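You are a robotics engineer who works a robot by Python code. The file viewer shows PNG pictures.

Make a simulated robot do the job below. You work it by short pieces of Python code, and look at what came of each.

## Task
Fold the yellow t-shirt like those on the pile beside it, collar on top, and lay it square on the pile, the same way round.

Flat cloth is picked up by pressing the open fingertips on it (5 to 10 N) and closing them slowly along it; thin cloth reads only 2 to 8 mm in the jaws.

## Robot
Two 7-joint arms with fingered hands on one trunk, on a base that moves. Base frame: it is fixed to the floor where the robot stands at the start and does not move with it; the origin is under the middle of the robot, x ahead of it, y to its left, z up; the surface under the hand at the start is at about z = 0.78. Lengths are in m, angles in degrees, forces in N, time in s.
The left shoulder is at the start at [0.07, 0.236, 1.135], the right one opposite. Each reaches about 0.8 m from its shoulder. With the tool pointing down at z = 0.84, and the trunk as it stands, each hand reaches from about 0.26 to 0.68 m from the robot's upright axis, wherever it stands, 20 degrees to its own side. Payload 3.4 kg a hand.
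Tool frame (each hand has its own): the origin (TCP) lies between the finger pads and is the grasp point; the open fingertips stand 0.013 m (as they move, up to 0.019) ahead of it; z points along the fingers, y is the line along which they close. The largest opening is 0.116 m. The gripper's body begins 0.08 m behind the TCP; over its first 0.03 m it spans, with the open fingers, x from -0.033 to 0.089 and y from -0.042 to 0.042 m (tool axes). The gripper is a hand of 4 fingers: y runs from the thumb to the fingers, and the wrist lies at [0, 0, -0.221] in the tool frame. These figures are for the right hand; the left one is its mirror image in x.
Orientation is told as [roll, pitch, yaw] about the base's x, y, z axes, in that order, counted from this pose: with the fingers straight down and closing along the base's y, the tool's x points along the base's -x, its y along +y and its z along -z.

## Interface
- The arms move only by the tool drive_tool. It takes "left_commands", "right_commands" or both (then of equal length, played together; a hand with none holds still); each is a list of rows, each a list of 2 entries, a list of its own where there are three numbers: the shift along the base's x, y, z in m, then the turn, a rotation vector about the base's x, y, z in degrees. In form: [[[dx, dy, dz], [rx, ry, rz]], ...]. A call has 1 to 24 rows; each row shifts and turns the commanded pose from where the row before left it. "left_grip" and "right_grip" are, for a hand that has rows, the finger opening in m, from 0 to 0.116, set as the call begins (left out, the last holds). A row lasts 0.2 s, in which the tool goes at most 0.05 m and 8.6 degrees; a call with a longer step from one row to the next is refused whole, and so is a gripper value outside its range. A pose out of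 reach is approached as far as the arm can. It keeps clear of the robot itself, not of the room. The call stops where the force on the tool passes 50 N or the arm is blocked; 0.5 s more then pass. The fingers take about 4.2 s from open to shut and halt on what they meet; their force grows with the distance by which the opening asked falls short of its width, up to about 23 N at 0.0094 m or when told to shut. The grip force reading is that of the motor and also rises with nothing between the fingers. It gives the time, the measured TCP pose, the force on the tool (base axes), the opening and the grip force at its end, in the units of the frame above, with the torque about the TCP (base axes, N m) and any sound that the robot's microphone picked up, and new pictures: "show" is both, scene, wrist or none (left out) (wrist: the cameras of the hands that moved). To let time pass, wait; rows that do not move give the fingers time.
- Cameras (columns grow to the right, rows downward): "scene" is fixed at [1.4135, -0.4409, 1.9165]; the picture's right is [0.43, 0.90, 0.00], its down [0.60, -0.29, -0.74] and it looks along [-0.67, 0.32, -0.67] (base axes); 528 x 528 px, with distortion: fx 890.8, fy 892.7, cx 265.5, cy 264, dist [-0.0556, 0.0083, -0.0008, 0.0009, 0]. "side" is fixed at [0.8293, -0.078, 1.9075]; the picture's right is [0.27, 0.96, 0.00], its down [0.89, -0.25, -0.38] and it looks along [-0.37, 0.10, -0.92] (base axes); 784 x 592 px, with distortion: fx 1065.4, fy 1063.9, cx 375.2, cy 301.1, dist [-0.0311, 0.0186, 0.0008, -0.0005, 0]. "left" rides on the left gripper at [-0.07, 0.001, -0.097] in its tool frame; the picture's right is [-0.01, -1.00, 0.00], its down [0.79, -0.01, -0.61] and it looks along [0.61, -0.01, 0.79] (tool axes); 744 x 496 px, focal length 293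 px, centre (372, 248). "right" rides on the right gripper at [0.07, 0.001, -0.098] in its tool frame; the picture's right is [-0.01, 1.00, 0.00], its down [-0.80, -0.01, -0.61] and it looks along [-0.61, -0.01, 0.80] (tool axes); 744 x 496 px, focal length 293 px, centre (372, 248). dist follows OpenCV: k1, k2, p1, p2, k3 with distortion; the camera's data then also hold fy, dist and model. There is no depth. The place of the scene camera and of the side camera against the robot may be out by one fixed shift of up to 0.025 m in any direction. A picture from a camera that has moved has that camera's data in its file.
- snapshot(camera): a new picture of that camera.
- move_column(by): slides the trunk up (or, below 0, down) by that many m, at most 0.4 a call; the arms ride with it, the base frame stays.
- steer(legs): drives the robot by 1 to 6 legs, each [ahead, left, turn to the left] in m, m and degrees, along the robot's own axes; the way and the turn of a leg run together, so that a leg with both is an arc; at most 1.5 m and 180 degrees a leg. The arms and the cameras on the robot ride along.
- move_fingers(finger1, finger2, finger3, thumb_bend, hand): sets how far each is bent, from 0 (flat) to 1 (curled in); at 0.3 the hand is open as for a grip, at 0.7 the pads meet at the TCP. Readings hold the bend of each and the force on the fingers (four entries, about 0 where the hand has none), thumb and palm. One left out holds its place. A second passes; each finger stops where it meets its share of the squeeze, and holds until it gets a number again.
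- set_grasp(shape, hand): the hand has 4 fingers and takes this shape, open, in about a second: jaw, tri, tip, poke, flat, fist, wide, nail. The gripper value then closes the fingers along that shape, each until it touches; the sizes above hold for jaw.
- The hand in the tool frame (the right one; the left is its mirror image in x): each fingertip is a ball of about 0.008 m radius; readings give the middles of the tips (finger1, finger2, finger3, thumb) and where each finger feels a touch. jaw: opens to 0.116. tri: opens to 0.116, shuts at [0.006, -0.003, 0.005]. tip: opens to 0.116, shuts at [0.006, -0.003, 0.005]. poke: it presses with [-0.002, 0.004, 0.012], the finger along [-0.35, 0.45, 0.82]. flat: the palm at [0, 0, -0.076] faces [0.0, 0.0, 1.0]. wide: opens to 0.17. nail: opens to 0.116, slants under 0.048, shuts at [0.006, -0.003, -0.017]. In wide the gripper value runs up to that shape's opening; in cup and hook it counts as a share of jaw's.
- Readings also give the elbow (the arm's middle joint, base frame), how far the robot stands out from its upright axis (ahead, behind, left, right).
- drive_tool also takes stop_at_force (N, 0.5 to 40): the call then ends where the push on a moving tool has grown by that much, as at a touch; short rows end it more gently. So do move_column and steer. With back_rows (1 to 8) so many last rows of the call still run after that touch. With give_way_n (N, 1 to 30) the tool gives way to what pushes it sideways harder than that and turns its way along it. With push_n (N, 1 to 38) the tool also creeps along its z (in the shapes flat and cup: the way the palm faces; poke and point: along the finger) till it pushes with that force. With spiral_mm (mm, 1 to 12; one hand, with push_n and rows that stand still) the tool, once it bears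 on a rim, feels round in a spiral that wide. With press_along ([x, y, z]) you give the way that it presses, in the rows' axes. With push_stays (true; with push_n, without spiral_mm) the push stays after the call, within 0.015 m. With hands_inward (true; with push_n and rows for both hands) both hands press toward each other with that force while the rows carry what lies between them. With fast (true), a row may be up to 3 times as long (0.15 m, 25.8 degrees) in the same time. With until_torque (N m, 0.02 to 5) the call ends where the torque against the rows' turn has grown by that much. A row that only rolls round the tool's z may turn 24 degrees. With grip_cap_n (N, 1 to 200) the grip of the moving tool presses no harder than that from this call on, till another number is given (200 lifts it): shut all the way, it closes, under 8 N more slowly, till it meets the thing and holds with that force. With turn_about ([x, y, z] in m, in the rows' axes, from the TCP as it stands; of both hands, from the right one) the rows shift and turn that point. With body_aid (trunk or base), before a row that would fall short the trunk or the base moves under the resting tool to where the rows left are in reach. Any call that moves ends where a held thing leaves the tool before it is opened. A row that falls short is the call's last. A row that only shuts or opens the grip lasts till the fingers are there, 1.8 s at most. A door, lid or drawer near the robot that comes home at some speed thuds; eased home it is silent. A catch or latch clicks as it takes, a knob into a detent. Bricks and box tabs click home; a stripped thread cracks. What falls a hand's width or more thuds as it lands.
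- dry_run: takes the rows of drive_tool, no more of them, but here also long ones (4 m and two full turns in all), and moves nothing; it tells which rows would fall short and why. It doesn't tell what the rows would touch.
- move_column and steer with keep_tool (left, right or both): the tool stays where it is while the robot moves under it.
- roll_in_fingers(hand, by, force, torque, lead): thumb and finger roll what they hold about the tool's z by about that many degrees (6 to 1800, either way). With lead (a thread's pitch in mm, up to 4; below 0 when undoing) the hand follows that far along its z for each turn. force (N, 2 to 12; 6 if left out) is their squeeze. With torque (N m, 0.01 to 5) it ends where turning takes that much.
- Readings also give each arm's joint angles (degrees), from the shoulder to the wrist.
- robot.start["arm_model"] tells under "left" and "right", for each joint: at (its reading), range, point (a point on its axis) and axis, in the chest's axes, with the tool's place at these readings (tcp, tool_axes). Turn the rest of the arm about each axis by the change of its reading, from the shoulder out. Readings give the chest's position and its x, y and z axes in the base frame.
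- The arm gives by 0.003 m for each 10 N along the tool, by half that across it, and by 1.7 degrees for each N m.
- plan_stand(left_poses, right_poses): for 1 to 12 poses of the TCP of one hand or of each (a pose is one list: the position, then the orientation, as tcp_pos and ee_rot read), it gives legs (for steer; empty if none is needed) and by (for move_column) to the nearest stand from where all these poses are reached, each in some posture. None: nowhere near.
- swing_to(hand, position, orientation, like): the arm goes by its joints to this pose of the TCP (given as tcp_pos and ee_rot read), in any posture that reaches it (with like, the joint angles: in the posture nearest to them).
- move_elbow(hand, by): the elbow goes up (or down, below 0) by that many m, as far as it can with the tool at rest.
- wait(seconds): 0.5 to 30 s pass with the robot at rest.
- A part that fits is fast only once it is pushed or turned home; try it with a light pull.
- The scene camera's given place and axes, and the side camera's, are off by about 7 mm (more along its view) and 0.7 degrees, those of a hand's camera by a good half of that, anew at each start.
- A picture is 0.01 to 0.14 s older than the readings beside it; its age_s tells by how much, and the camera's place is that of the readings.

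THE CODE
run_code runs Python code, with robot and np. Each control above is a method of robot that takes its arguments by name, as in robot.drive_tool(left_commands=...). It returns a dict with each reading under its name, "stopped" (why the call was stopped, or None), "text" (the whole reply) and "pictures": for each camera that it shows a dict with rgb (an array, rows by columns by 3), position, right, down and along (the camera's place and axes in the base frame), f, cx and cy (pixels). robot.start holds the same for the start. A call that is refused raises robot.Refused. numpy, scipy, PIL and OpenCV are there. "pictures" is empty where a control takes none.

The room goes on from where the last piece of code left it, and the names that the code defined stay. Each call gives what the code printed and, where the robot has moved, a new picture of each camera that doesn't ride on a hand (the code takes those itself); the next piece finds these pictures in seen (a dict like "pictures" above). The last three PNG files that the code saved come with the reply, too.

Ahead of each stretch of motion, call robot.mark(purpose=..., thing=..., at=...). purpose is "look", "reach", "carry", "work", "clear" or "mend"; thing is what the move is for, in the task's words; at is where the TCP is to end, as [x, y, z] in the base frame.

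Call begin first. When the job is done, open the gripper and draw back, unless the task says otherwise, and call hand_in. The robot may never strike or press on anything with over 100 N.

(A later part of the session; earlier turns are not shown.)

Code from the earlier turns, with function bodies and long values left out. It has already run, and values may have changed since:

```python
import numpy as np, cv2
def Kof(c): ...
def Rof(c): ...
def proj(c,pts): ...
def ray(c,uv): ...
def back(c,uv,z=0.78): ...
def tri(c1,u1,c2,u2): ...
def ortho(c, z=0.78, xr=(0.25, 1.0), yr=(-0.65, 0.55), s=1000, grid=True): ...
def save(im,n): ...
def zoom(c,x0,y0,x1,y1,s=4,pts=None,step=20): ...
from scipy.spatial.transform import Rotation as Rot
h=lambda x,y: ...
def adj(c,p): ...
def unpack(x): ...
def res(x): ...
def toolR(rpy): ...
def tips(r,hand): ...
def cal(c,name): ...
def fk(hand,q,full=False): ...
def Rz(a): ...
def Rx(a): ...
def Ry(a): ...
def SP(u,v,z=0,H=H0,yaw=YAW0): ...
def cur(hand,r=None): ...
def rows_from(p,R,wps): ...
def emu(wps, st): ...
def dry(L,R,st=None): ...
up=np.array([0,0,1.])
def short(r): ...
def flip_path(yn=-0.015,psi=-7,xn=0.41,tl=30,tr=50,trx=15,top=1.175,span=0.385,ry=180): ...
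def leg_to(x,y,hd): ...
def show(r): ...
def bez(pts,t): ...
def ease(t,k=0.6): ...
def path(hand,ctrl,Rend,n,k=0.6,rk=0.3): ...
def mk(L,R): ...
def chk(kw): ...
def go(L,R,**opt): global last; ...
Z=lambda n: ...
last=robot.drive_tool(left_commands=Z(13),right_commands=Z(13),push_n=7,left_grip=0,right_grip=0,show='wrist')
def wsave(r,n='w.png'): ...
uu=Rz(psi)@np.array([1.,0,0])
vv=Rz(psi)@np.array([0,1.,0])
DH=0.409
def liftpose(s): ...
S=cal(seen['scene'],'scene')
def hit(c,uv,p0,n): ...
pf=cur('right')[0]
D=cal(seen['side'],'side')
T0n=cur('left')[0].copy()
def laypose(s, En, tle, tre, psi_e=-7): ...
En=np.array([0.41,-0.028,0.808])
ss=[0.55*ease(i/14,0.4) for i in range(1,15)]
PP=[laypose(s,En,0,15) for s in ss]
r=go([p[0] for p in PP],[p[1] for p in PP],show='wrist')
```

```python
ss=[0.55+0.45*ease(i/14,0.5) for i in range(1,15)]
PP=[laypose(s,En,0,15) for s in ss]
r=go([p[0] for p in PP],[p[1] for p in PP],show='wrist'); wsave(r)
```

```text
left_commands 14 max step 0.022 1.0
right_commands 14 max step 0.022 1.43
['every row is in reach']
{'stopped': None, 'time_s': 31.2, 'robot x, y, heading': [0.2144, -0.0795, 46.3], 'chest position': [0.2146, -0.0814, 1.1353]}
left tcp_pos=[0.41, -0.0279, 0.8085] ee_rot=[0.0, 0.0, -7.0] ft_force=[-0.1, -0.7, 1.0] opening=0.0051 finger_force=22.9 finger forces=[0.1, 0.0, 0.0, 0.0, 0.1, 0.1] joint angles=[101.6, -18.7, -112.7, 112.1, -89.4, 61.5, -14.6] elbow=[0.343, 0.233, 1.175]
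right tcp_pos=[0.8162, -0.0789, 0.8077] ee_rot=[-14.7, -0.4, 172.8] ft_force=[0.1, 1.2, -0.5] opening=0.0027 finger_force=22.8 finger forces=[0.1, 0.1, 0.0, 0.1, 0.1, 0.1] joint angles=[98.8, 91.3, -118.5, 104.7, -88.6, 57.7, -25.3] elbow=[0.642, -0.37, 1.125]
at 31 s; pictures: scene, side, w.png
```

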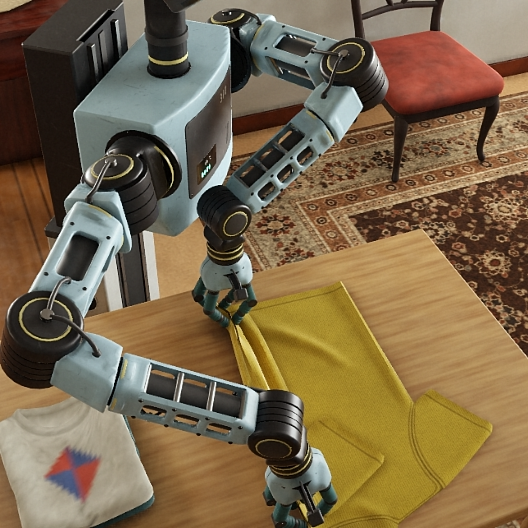

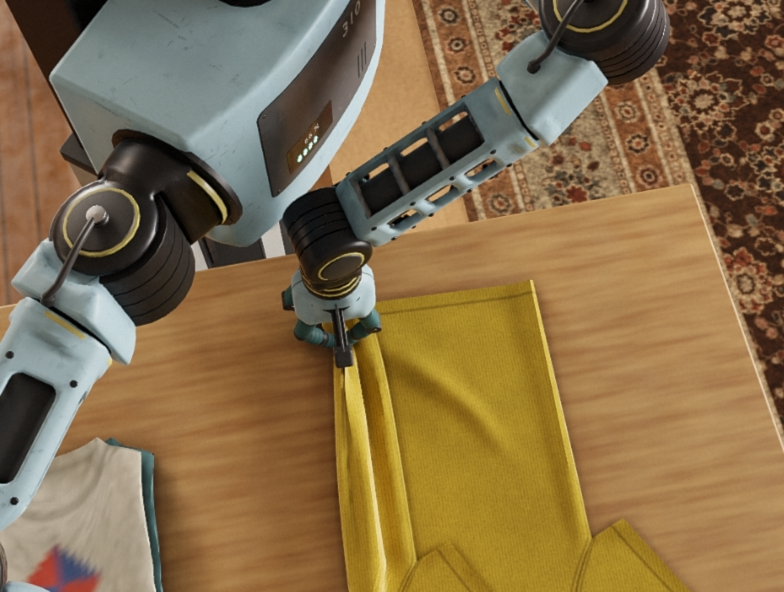

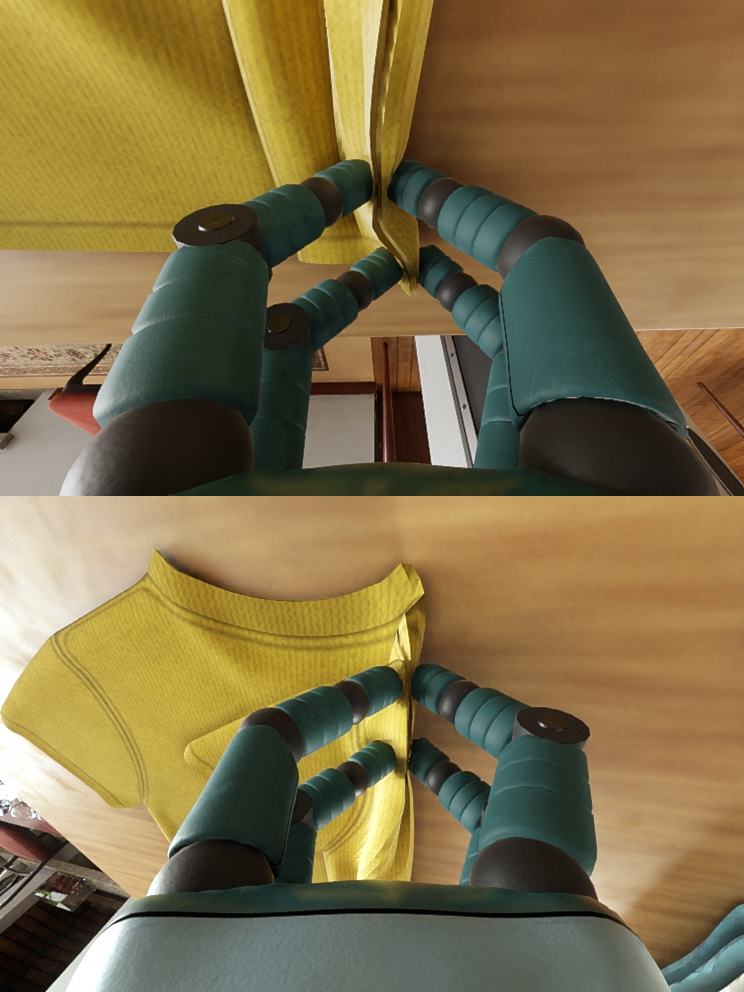

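```python
pn,Rn=cur('left'); pf,Rf=cur('right')
def rel(p,R,d,R2,n=9,m=4,h=0.06):
    out=[(p-vv*d*i/n+up*0.003*i/n,R) for i in range(1,n+1)]
    q=out[-1][0]; rv=Rot.from_matrix(R2@R.T).as_rotvec()
    out+=[(q+up*h*ease(i/m,0.8),Rot.from_rotvec(rv*i/m).as_matrix()@R) for i in range(1,m+1)]
    return out
for d in(0.025,0.015,0.008):
    print(d,chk(mk(rel(pn,Rn,d,Rn),rel(pf,Rf,0.025,Rz(173)))))
```

```text
left_commands 13 max step 0.02 0.0
right_commands 13 max step 0.02 3.68
['every row is in reach']
0.025 True
left_commands 13 max step 0.02 0.0
right_commands 13 max step 0.02 3.68
['every row is in reach']
0.015 True
left_commands 13 max step 0.02 0.0
right_commands 13 max step 0.02 3.68
['every row is in reach']
0.008 True
at 31 s; pictures: scene, side
```

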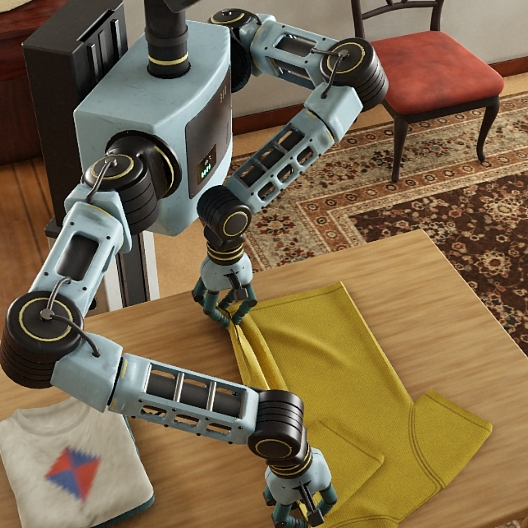

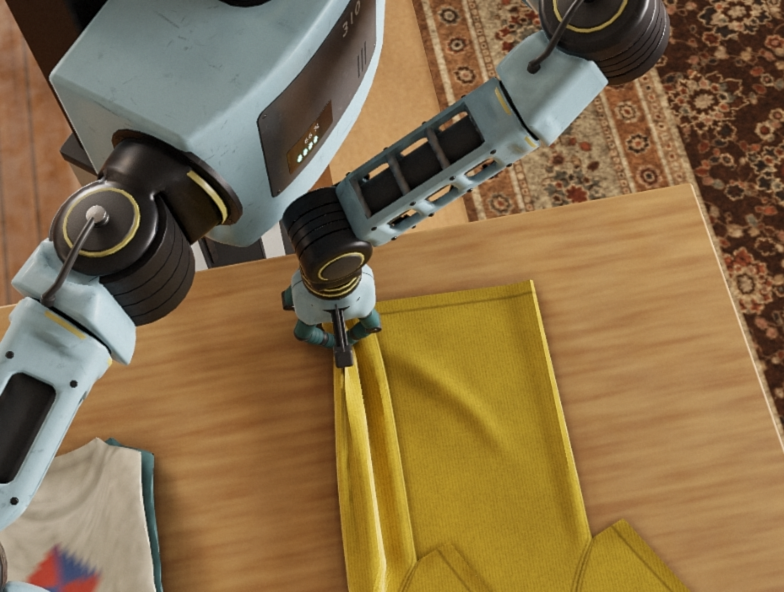

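```python
L=rel(pn,Rn,0.025,Rn); R=rel(pf,Rf,0.025,Rz(173))
robot.mark(purpose='clear',thing='yellow t-shirt',at=[float(x) for x in R[-1][0]])
r=go(L,R,left_grip=0.045,right_grip=0.045,show='wrist'); wsave(r)
```

```text
left_commands 13 max step 0.02 0.0
right_commands 13 max step 0.02 3.68
['every row is in reach']
{'stopped': None, 'time_s': 34.4, 'robot x, y, heading': [0.2144, -0.0795, 46.3], 'chest position': [0.2146, -0.0814, 1.1358]}
left tcp_pos=[0.4094, -0.039, 0.8697] ee_rot=[-0.2, -0.1, -7.0] ft_force=[0.0, -0.6, -0.3] opening=0.0452 finger_force=0.1 finger forces=[0.0, 0.0, 0.1, 0.0, 0.0, 0.0] joint angles=[100.4, -15.3, -101.0, 114.2, -86.4, 73.2, -15.0] elbow=[0.337, 0.246, 1.177]
right tcp_pos=[0.8134, -0.1037, 0.8706] ee_rot=[-0.2, 0.2, 172.8] ft_force=[-0.3, 0.0, 0.0] opening=0.0452 finger_force=0.0 finger forces=[0.0, 0.0, 0.1, 0.1, 0.0, 0.0] joint angles=[101.8, 89.0, -109.3, 106.3, -92.2, 82.5, -19.3] elbow=[0.649, -0.36, 1.133]
at 34 s; pictures: scene, side, w.png
```

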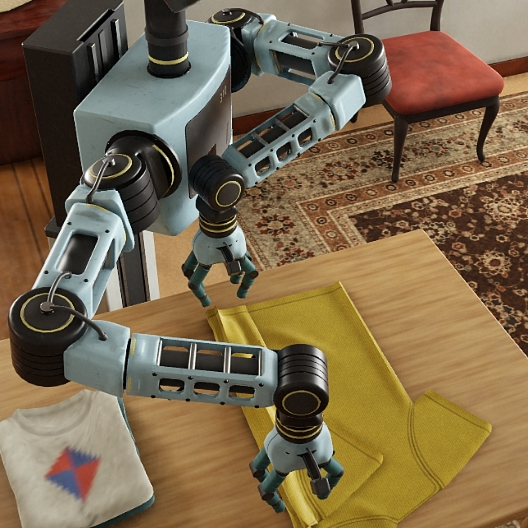

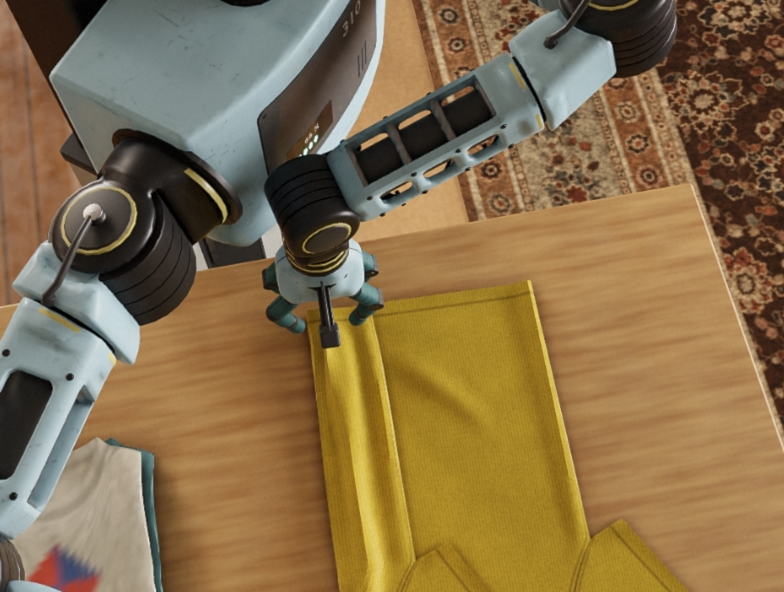

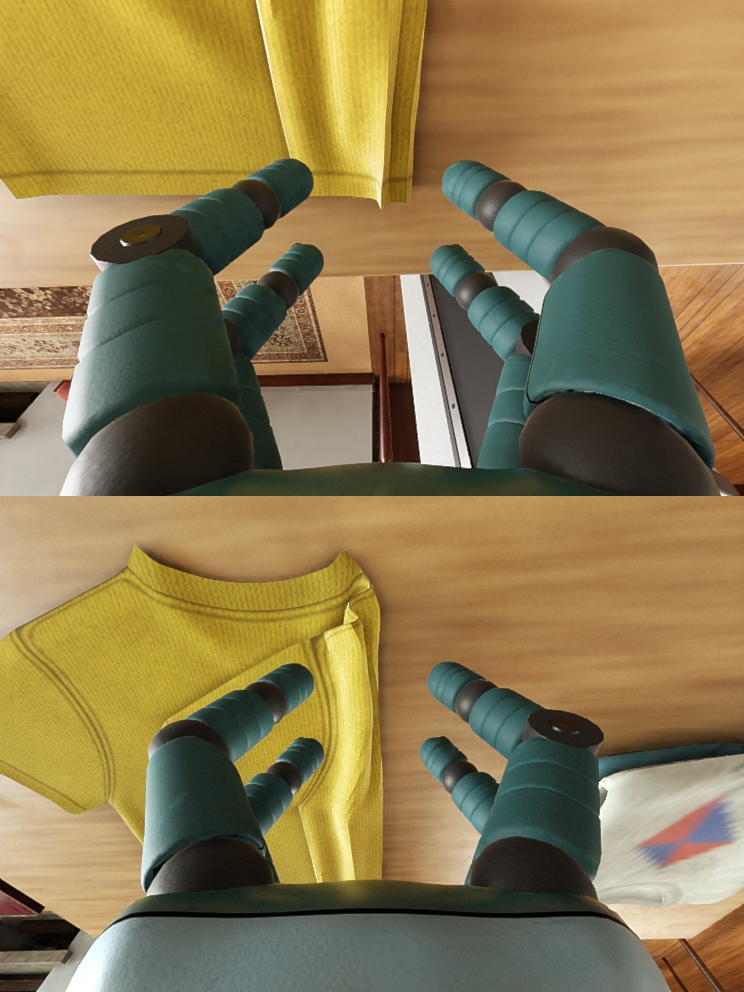

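```python
S=cal(seen['scene'],'scene');D=cal(seen['side'],'side');cl=last['pictures']['left'];cr=last['pictures']['right']
kw=dict(z=0.786,xr=(0.33,0.92),yr=(-0.16,0.33),s=1500)
save(np.hstack([ortho(S,**kw),ortho(D,**kw)]),'a.png')
save(np.hstack([ortho(cr,**kw),ortho(cl,**kw)]),'b.png')
save(np.vstack([zoom(cr,120,30,420,390,3),zoom(cl,200,0,500,230,3)]),'c.png')
```

```text
at 34 s; pictures: a.png, b.png, c.png
```

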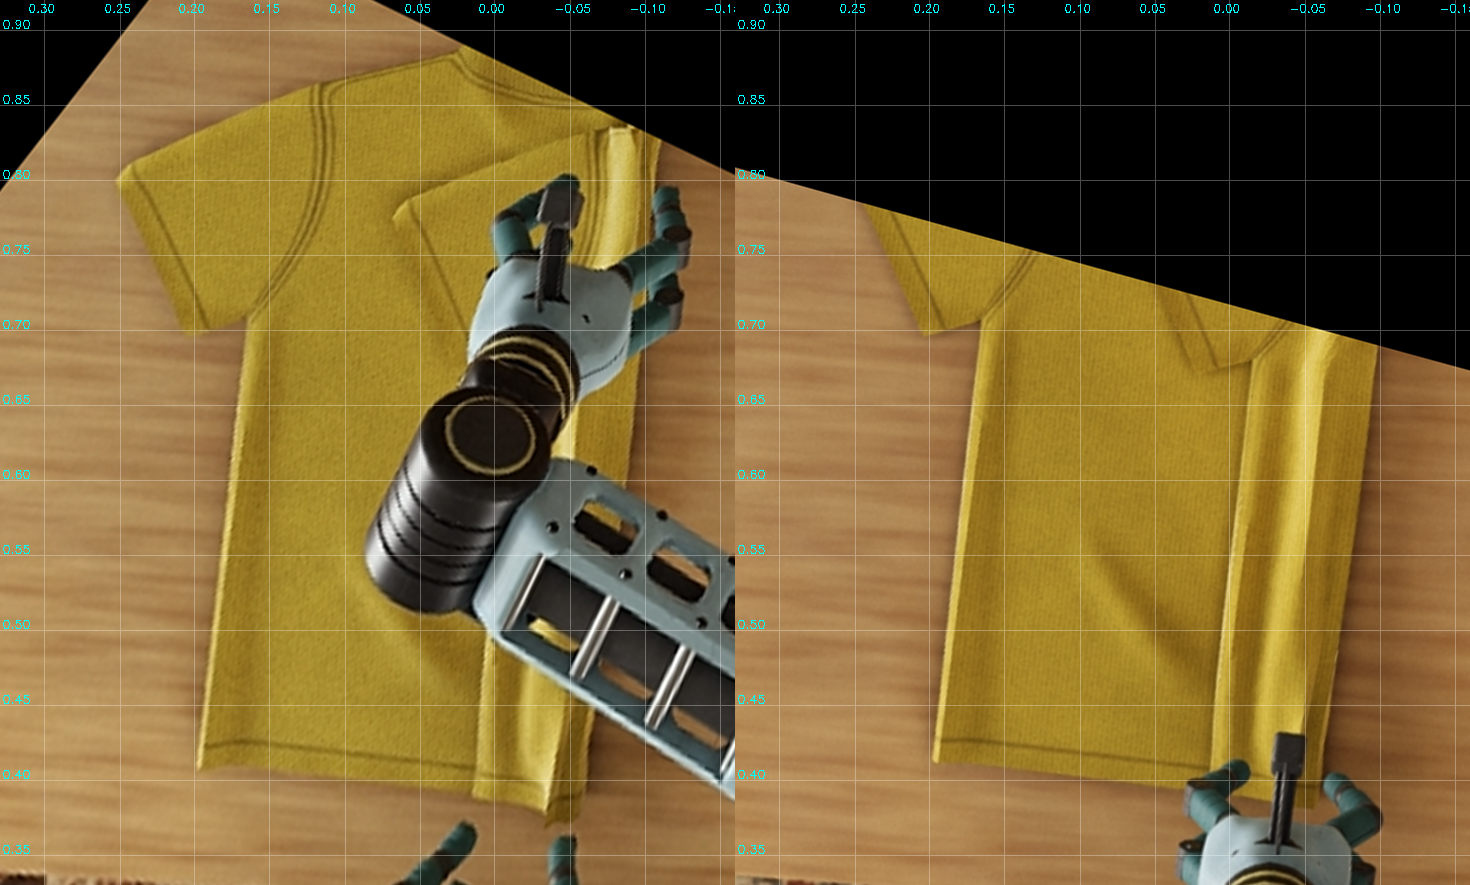

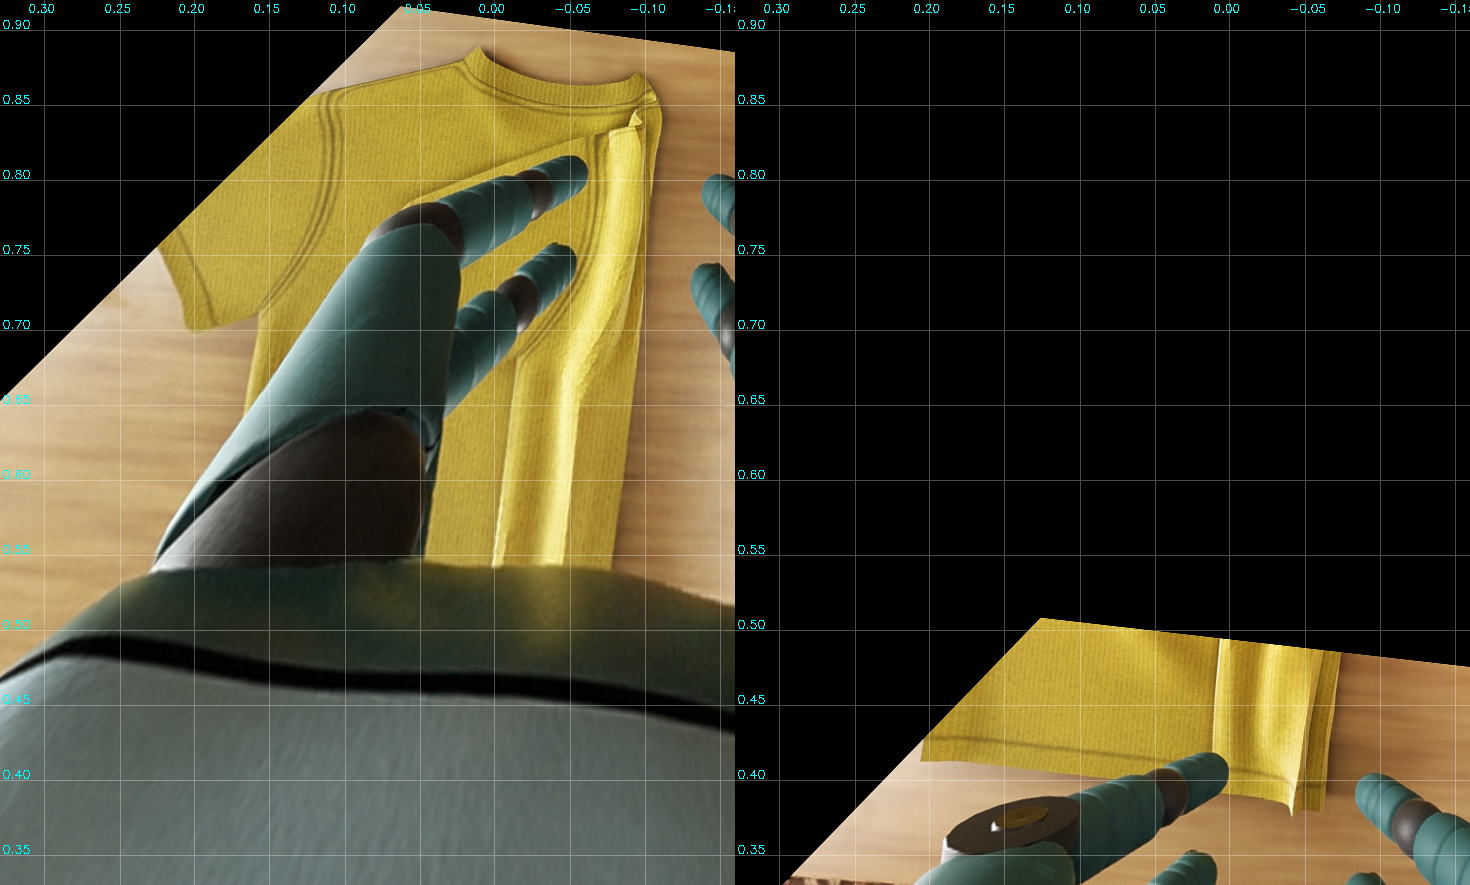

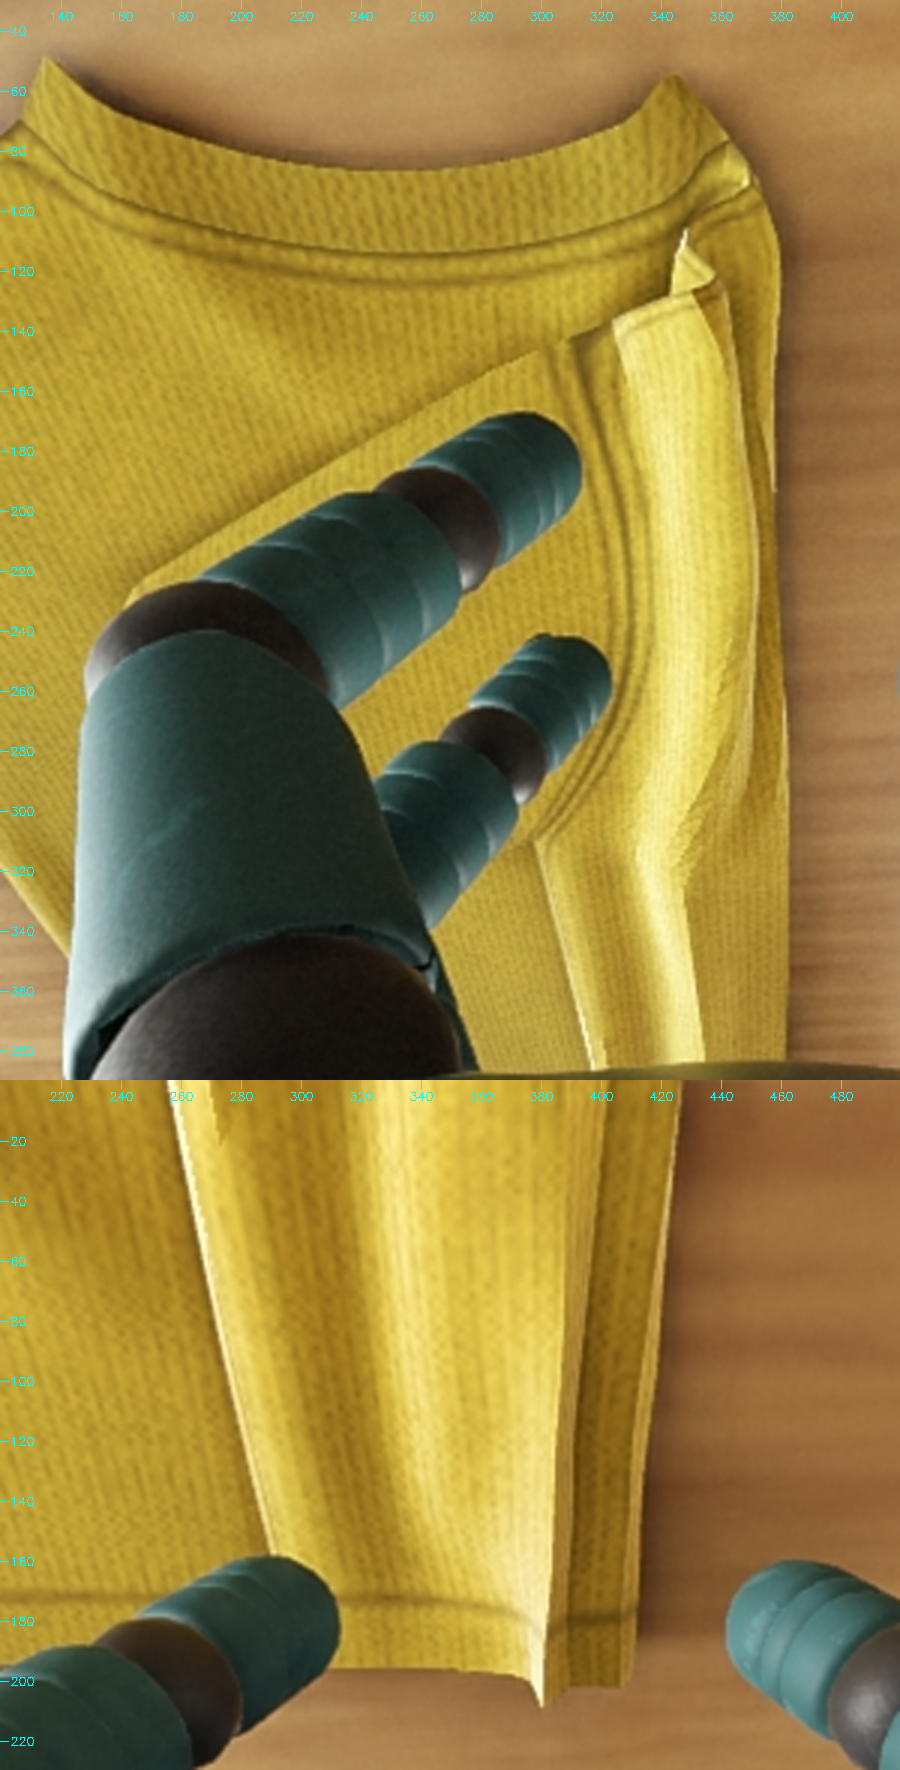

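```python
save(np.hstack([zoom(S,195,290,275,370,9,step=10),zoom(S,255,460,335,528,9,step=10)[:, :].repeat(1,0) if False else np.vstack([zoom(S,255,460,335,528,9,step=10),np.zeros((108,720,3),np.uint8)])]),'a.png')
save(zoom(D,290,290,450,592,4),'b.png')
```

```text
at 34 s; pictures: a.png, b.png
```

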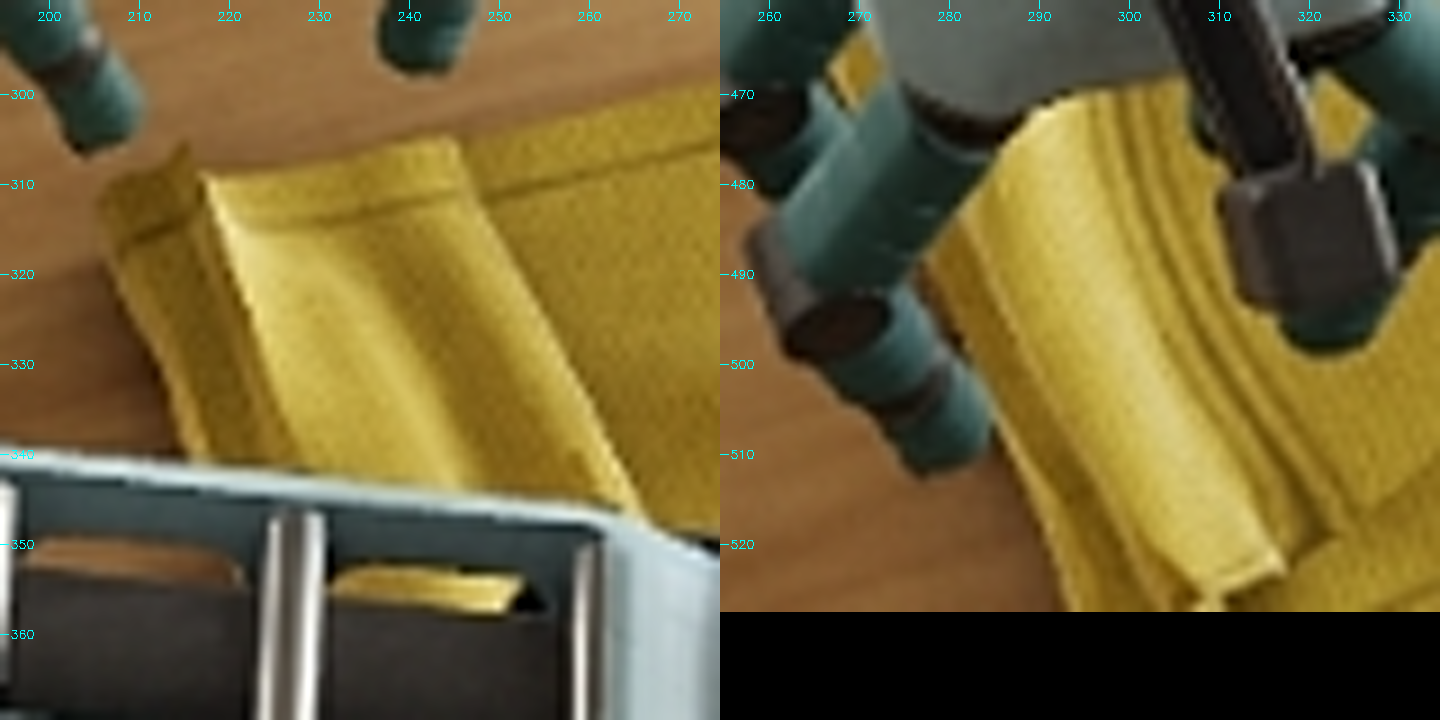

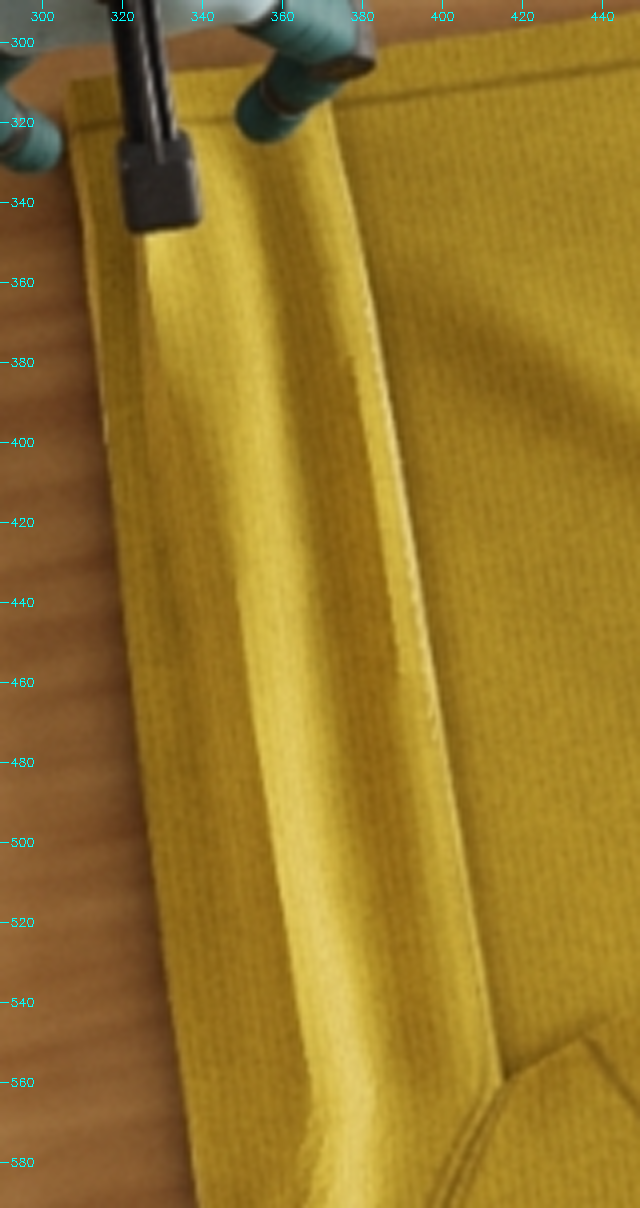

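```python
print('apex hem',tri(S,(217.3,309),cl,(380,208)))
print('fold corner',tri(S,(205.5,310.5),cl,(411,202)), tri(D,(306,309.5),cl,(411,202)))
print('valley?',tri(S,(215,305.5),cl,(390,203)))
print('hem L corner',tri(S,(341,281),D,(529,281)), tri(S,(341,281),cl,(14,198)))
print('shoulder ridge a',tri(S,(317,522),cr,(324,136)))
print('shoulder ridge b',tri(S,(308,525),cr,(351,130)))
print('pit',tri(D,(415,560),cr,(298,310)))
print('sleeve tip',tri(S,(384,458),cr,(164,225)))
```

```text
apex hem (array([ 0.38479786, -0.03916766,  0.79671966]), np.float64(0.006365940381960918))
fold corner (array([ 0.38937563, -0.0607758 ,  0.80494951]), np.float64(0.0012376802193772537)) (array([ 0.39273309, -0.05900836,  0.81454504]), np.float64(0.0036169043052074377))
valley? (array([ 0.39930599, -0.04711008,  0.8206329 ]), np.float64(0.002582105897222212))
hem L corner (array([0.41769319, 0.19465895, 0.79592396]), np.float64(0.0016186448193673357)) (array([0.41568243, 0.19690933, 0.79344449]), np.float64(0.0002798264875665487))
shoulder ridge a (array([ 0.83196675, -0.07575766,  0.78324308]), np.float64(0.0003929251227426477))
shoulder ridge b (array([ 0.83674288, -0.09389568,  0.79541945]), np.float64(0.0013944409788769717))
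pit (array([ 0.67981645, -0.01503227,  0.78498194]), np.float64(0.0005790225054345425))
sleeve tip (array([0.77312307, 0.07487307, 0.76787259]), np.float64(0.005721789464233469))
at 34 s; pictures: none, as the robot has not moved
```

```python
psi=-6.5; uu=Rz(psi)@np.array([1.,0,0]); vv=Rz(psi)@np.array([0,1.,0])
a=np.array([0.413,-0.040,0.800]); b=np.array([0.808,-0.086,0.800])
for t0,t1 in[(0,0),(-5,-10),(-5,-15),(-8,-15),(-8,-20),(-10,-25)]:
    L=[(a+0.02*up,Rz(psi)@Rx(t0)),(a,Rz(psi)@Rx(t0)),(a-0.012*vv,Rz(psi)@Rx(t0*1.3)),(a-0.03*vv+0.03*up,Rz(psi)@Rx((t0+t1)/2)),(a-0.05*vv+0.005*up,Rz(psi)@Rx(t1)),(a-0.06*vv+0.005*up,Rz(psi)@Rx(t1)),(a-0.05*vv+0.05*up,Rz(psi)@Rx(t1))]
    R=[(p-a+b,Rz(psi+180)) for p,_ in L]
    print(t0,t1,[x[:230] for x in short(robot.dry_run(**mk(L,R)))])
```

```text
0 0 ["left hand would fall short: row 3, 4, 5, 6, 7 (row 3: the arm would meet the robot's body; short by 0.01 m and 0.0 degrees; the last pose is in reach with the trunk moved by -0.4 m; with body_aid the robot looks for a place from w"]
-5 -10 ["left hand would fall short: row 4, 5, 6, 7 (row 4: the arm would meet the robot's body; short by 0.006 m and 0.0 degrees; the last pose is in reach with the trunk moved by 0.15 m; with body_aid the robot looks for a place from whi"]
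-5 -15 ["left hand would fall short: row 6, 7 (row 6: the arm would meet the robot's body; short by 0.007 m and 0.0 degrees; the last pose is in reach with the trunk moved by 0.05 m; with body_aid the robot looks for a place from which the"]
-8 -15 ["left hand would fall short: row 6, 7 (row 6: the arm would meet the robot's body; short by 0.007 m and 0.0 degrees; the last pose is in reach with the trunk moved by 0.05 m; with body_aid the robot looks for a place from which the"]
-8 -20 ['every row is in reach']
-10 -25 ['every row is in reach']
at 34 s; pictures: scene, side
```

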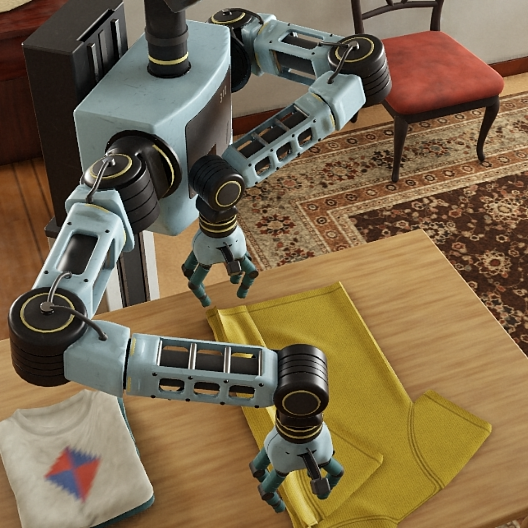

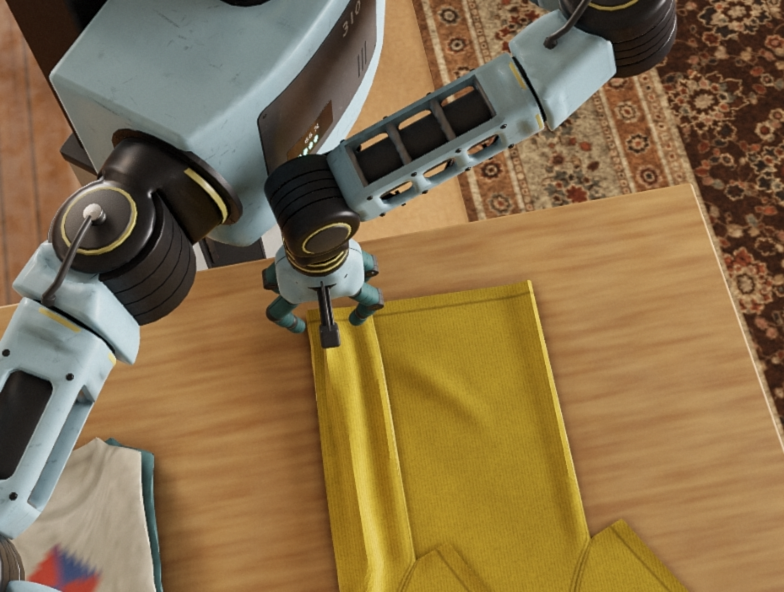

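```python
a=np.array([0.413,-0.038,0.822]); b=np.array([0.808,-0.084,0.822])
robot.mark(purpose='mend',thing='yellow t-shirt (pleat in the first fold)',at=[0.808,-0.084,0.80])
cl_hi,cr_hi=cl,cr
r=go(path('left',[a],Rz(psi)@Rx(-8),5),path('right',[b],Rz(psi+180),5),left_grip=0.028,right_grip=0.028,show='wrist')
ims=[]
for hd in('left','right'):
    c=last['pictures'][hd]; T=tips(last,hd); T0=T.copy(); T0[:,2]=0.788
    ims.append(zoom(c,230,40,510,320,3,np.vstack([proj(c,T0)])))
save(np.hstack(ims),'w.png')
```

```text
left_commands 5 max step 0.0127 1.82
right_commands 5 max step 0.014 0.18
['every row is in reach']
{'stopped': None, 'time_s': 36.0, 'robot x, y, heading': [0.2144, -0.0795, 46.3], 'chest position': [0.2146, -0.0812, 1.1358]}
left tcp_pos=[0.4129, -0.0377, 0.8221] ee_rot=[-7.8, 0.1, -6.6] ft_force=[-0.4, -0.3, 0.7] opening=0.0265 finger_force=0.0 finger forces=[0.1, 0.1, 0.0, 0.0, 0.0, 0.0] joint angles=[93.7, -11.3, -108.6, 113.5, -91.9, 63.4, -18.8] elbow=[0.33, 0.267, 1.144]
right tcp_pos=[0.8081, -0.0842, 0.8216] ee_rot=[0.1, -0.1, 173.8] ft_force=[-0.1, -0.2, 0.6] opening=0.0265 finger_force=0.1 finger forces=[0.0, 0.1, 0.1, 0.0, 0.0, 0.1] joint angles=[95.8, 83.6, -112.3, 103.7, -93.4, 73.9, -17.2] elbow=[0.664, -0.34, 1.131]
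at 36 s; pictures: scene, side, w.png
```

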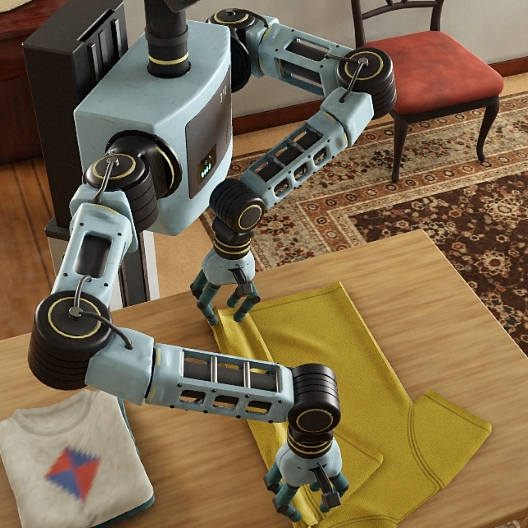

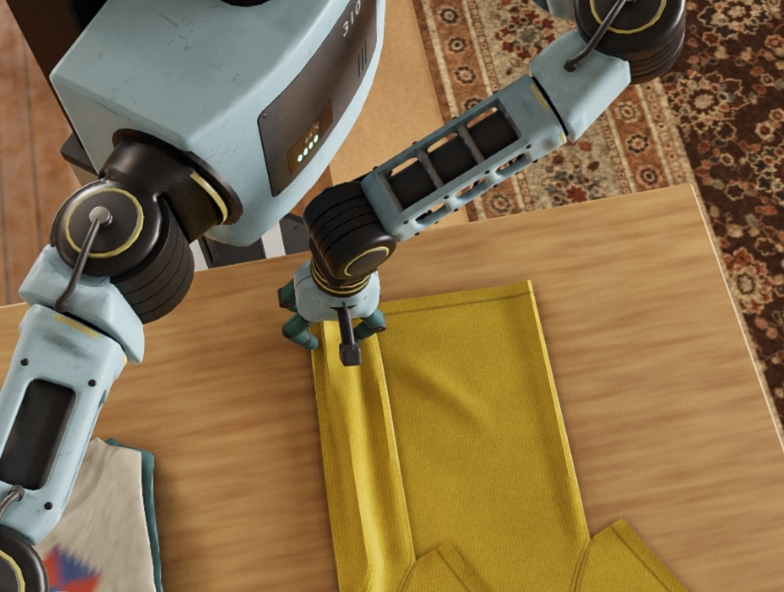

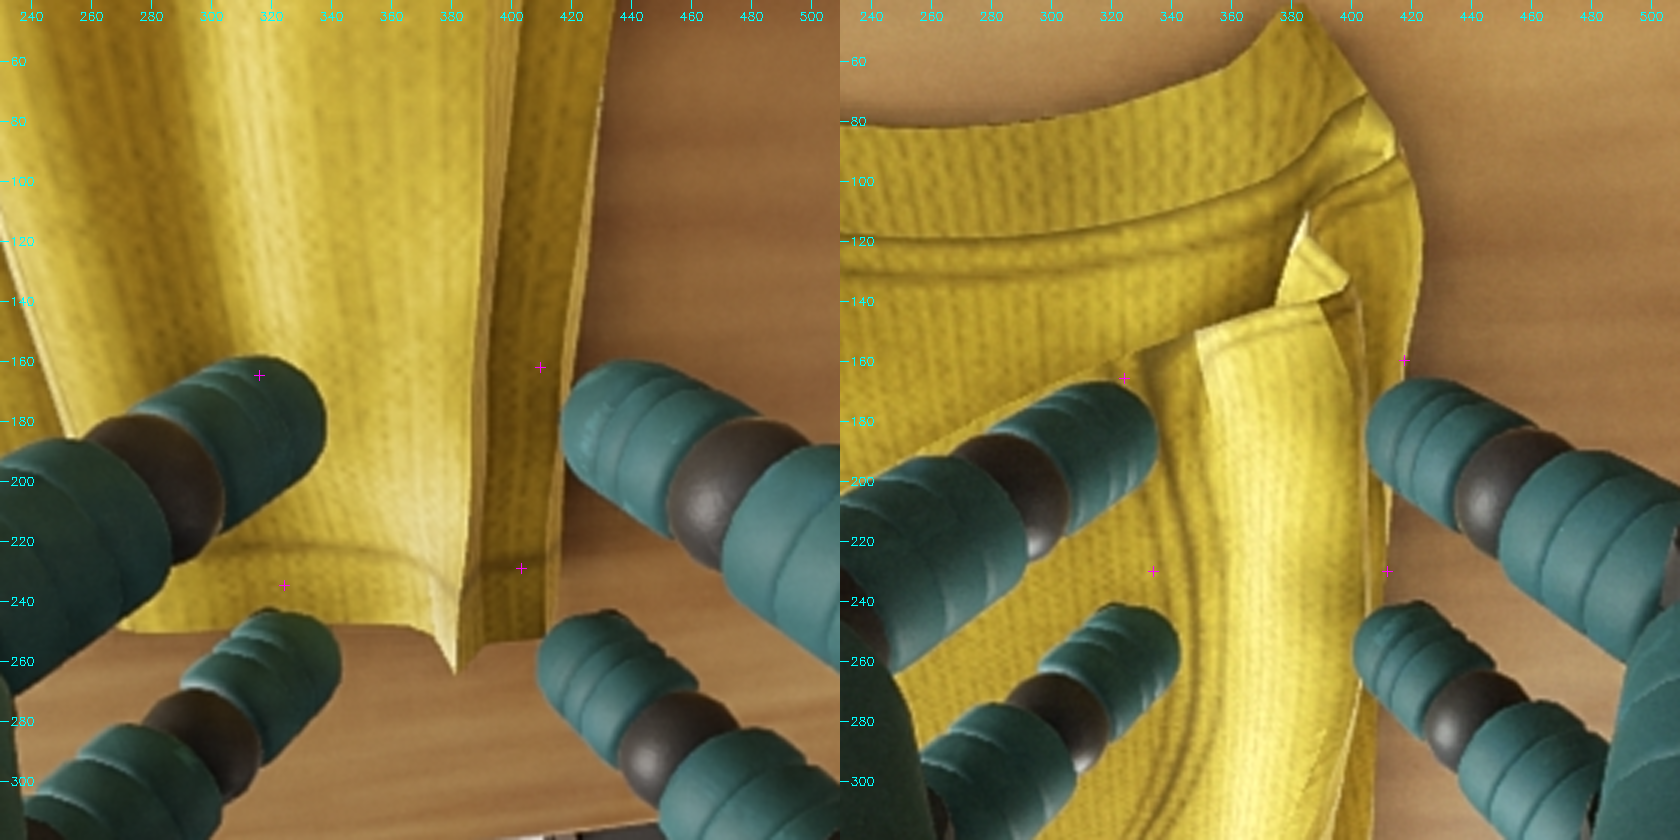

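```python
cl=last['pictures']['left'];cr=last['pictures']['right']
for n,u1,u2 in[('apex',(380,208),(381,264)),('foldcorner',(411,202),(414,252)),('foot',(372,198),(371,249))]:
    p,e=tri(cl_hi,u1,cl,u2); print('L',n,p.round(4),round(e,4))
for n,u1,u2 in[('ridge',(351,130),(390,141)),('foot',(324,136),(349,150)),('crest',(359,123),(400,134)),('valley',(348,106),(385,110)),('seam',(302,146),(326,158)),('neck',(345,54),(383,40)),('outer',(371,89),(415,90))]:
    p,e=tri(cr_hi,u1,cr,u2); print('R',n,p.round(4),round(e,4))
print(tips(last,'left').round(4),tips(last,'right').round(4))
```

```text
L apex [ 0.3914 -0.0414  0.8136] 0.0011
L foldcorner [ 0.3877 -0.0603  0.804 ] 0.0023
L foot [ 0.3945 -0.0374  0.8051] 0.0001
R ridge [ 0.8373 -0.0949  0.7972] 0.0011
R foot [ 0.8325 -0.0764  0.7857] 0.0002
R crest [ 0.8392 -0.0995  0.7941] 0.0001
R valley [ 0.8475 -0.0942  0.7871] 0.0003
R seam [ 0.8354 -0.068   0.8052] 0.0031
R neck [ 0.8712 -0.0961  0.774 ] 0.0002
R outer [ 0.8524 -0.1081  0.7779] 0.0007
[[ 0.4343 -0.0189  0.8142]
 [ 0.396  -0.0147  0.8145]
 [ 0.3911 -0.0575  0.8206]
 [ 0.4286 -0.062   0.8204]] [[ 0.825  -0.1073  0.816 ]
 [ 0.7862 -0.1033  0.8171]
 [ 0.7912 -0.0613  0.8164]
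 [ 0.8273 -0.0639  0.817 ]]
at 36 s; pictures: none, as the robot has not moved
```

```python
a=np.array([0.413,-0.039,0.8025]); b=np.array([0.8075,-0.090,0.802])
r=go(path('left',[a],Rz(psi)@Rx(-8),3),path('right',[b],Rz(psi+180),3))
a2=a-0.007*vv-0.003*up; b2=b-0.005*vv-0.0025*up
L=path('left',[a2],Rz(psi)@Rx(-10),5,k=0); R=path('right',[b2],Rz(psi+180),5,k=0)
r=go(L+[L[-1]]*3,R+[R[-1]]*3,left_grip=0,right_grip=0,show='wrist')
def wzoom(r,box=(230,40,510,320),s=3): save(np.hstack([zoom(r['pictures'][hd],*box,s) for hd in('left','right')]),'w.png')
wzoom(r)
```

```text
left_commands 3 max step 0.0085 0.09
right_commands 3 max step 0.0089 0.13
['every row is in reach']
{'stopped': None, 'time_s': 37.0, 'robot x, y, heading': [0.2144, -0.0795, 46.3], 'chest position': [0.2146, -0.0812, 1.1358]}
left tcp_pos=[0.4131, -0.0389, 0.8026] ee_rot=[-8.0, -0.2, -6.6] ft_force=[-0.4, 0.4, 0.9] opening=0.0265 finger_force=0.0 finger forces=[0.0, 0.0, 0.0, 0.0, 0.2, 0.1] joint angles=[92.0, -12.2, -111.5, 112.2, -94.5, 61.3, -18.4] elbow=[0.332, 0.264, 1.134]
right tcp_pos=[0.8074, -0.0901, 0.8023] ee_rot=[0.1, -0.2, 173.7] ft_force=[0.1, 0.2, 0.6] opening=0.0265 finger_force=0.0 finger forces=[0.0, 0.1, 0.0, 0.0, 0.1, 0.0] joint angles=[93.5, 83.5, -113.3, 103.0, -94.2, 70.7, -17.6] elbow=[0.663, -0.34, 1.128]
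left_commands 8 max step 0.0016 0.47
right_commands 8 max step 0.0011 0.07
['every row is in reach']
{'stopped': None, 'time_s': 39.0, 'robot x, y, heading': [0.2144, -0.0795, 46.3], 'chest position': [0.214, -0.0808, 1.1358]}
left tcp_pos=[0.4118, -0.0456, 0.8003] ee_rot=[-9.8, 0.0, -6.1] ft_force=[-0.1, 1.1, 3.6] opening=0.0 finger_force=23.2 finger forces=[0.0, 0.0, 0.0, 0.1, 0.1, 0.0] joint angles=[90.8, -12.1, -111.6, 111.7, -94.5, 60.2, -18.5] elbow=[0.332, 0.264, 1.129]
right tcp_pos=[0.8072, -0.0946, 0.8005] ee_rot=[0.2, 0.1, 173.2] ft_force=[-0.3, 1.1, 3.5] opening=0.0 finger_force=23.4 finger forces=[0.1, 0.0, 0.1, 0.0, 0.0, 0.0] joint angles=[93.2, 84.2, -113.3, 103.3, -94.8, 70.4, -17.3] elbow=[0.662, -0.342, 1.128]
at 39 s; pictures: scene, side, w.png
```

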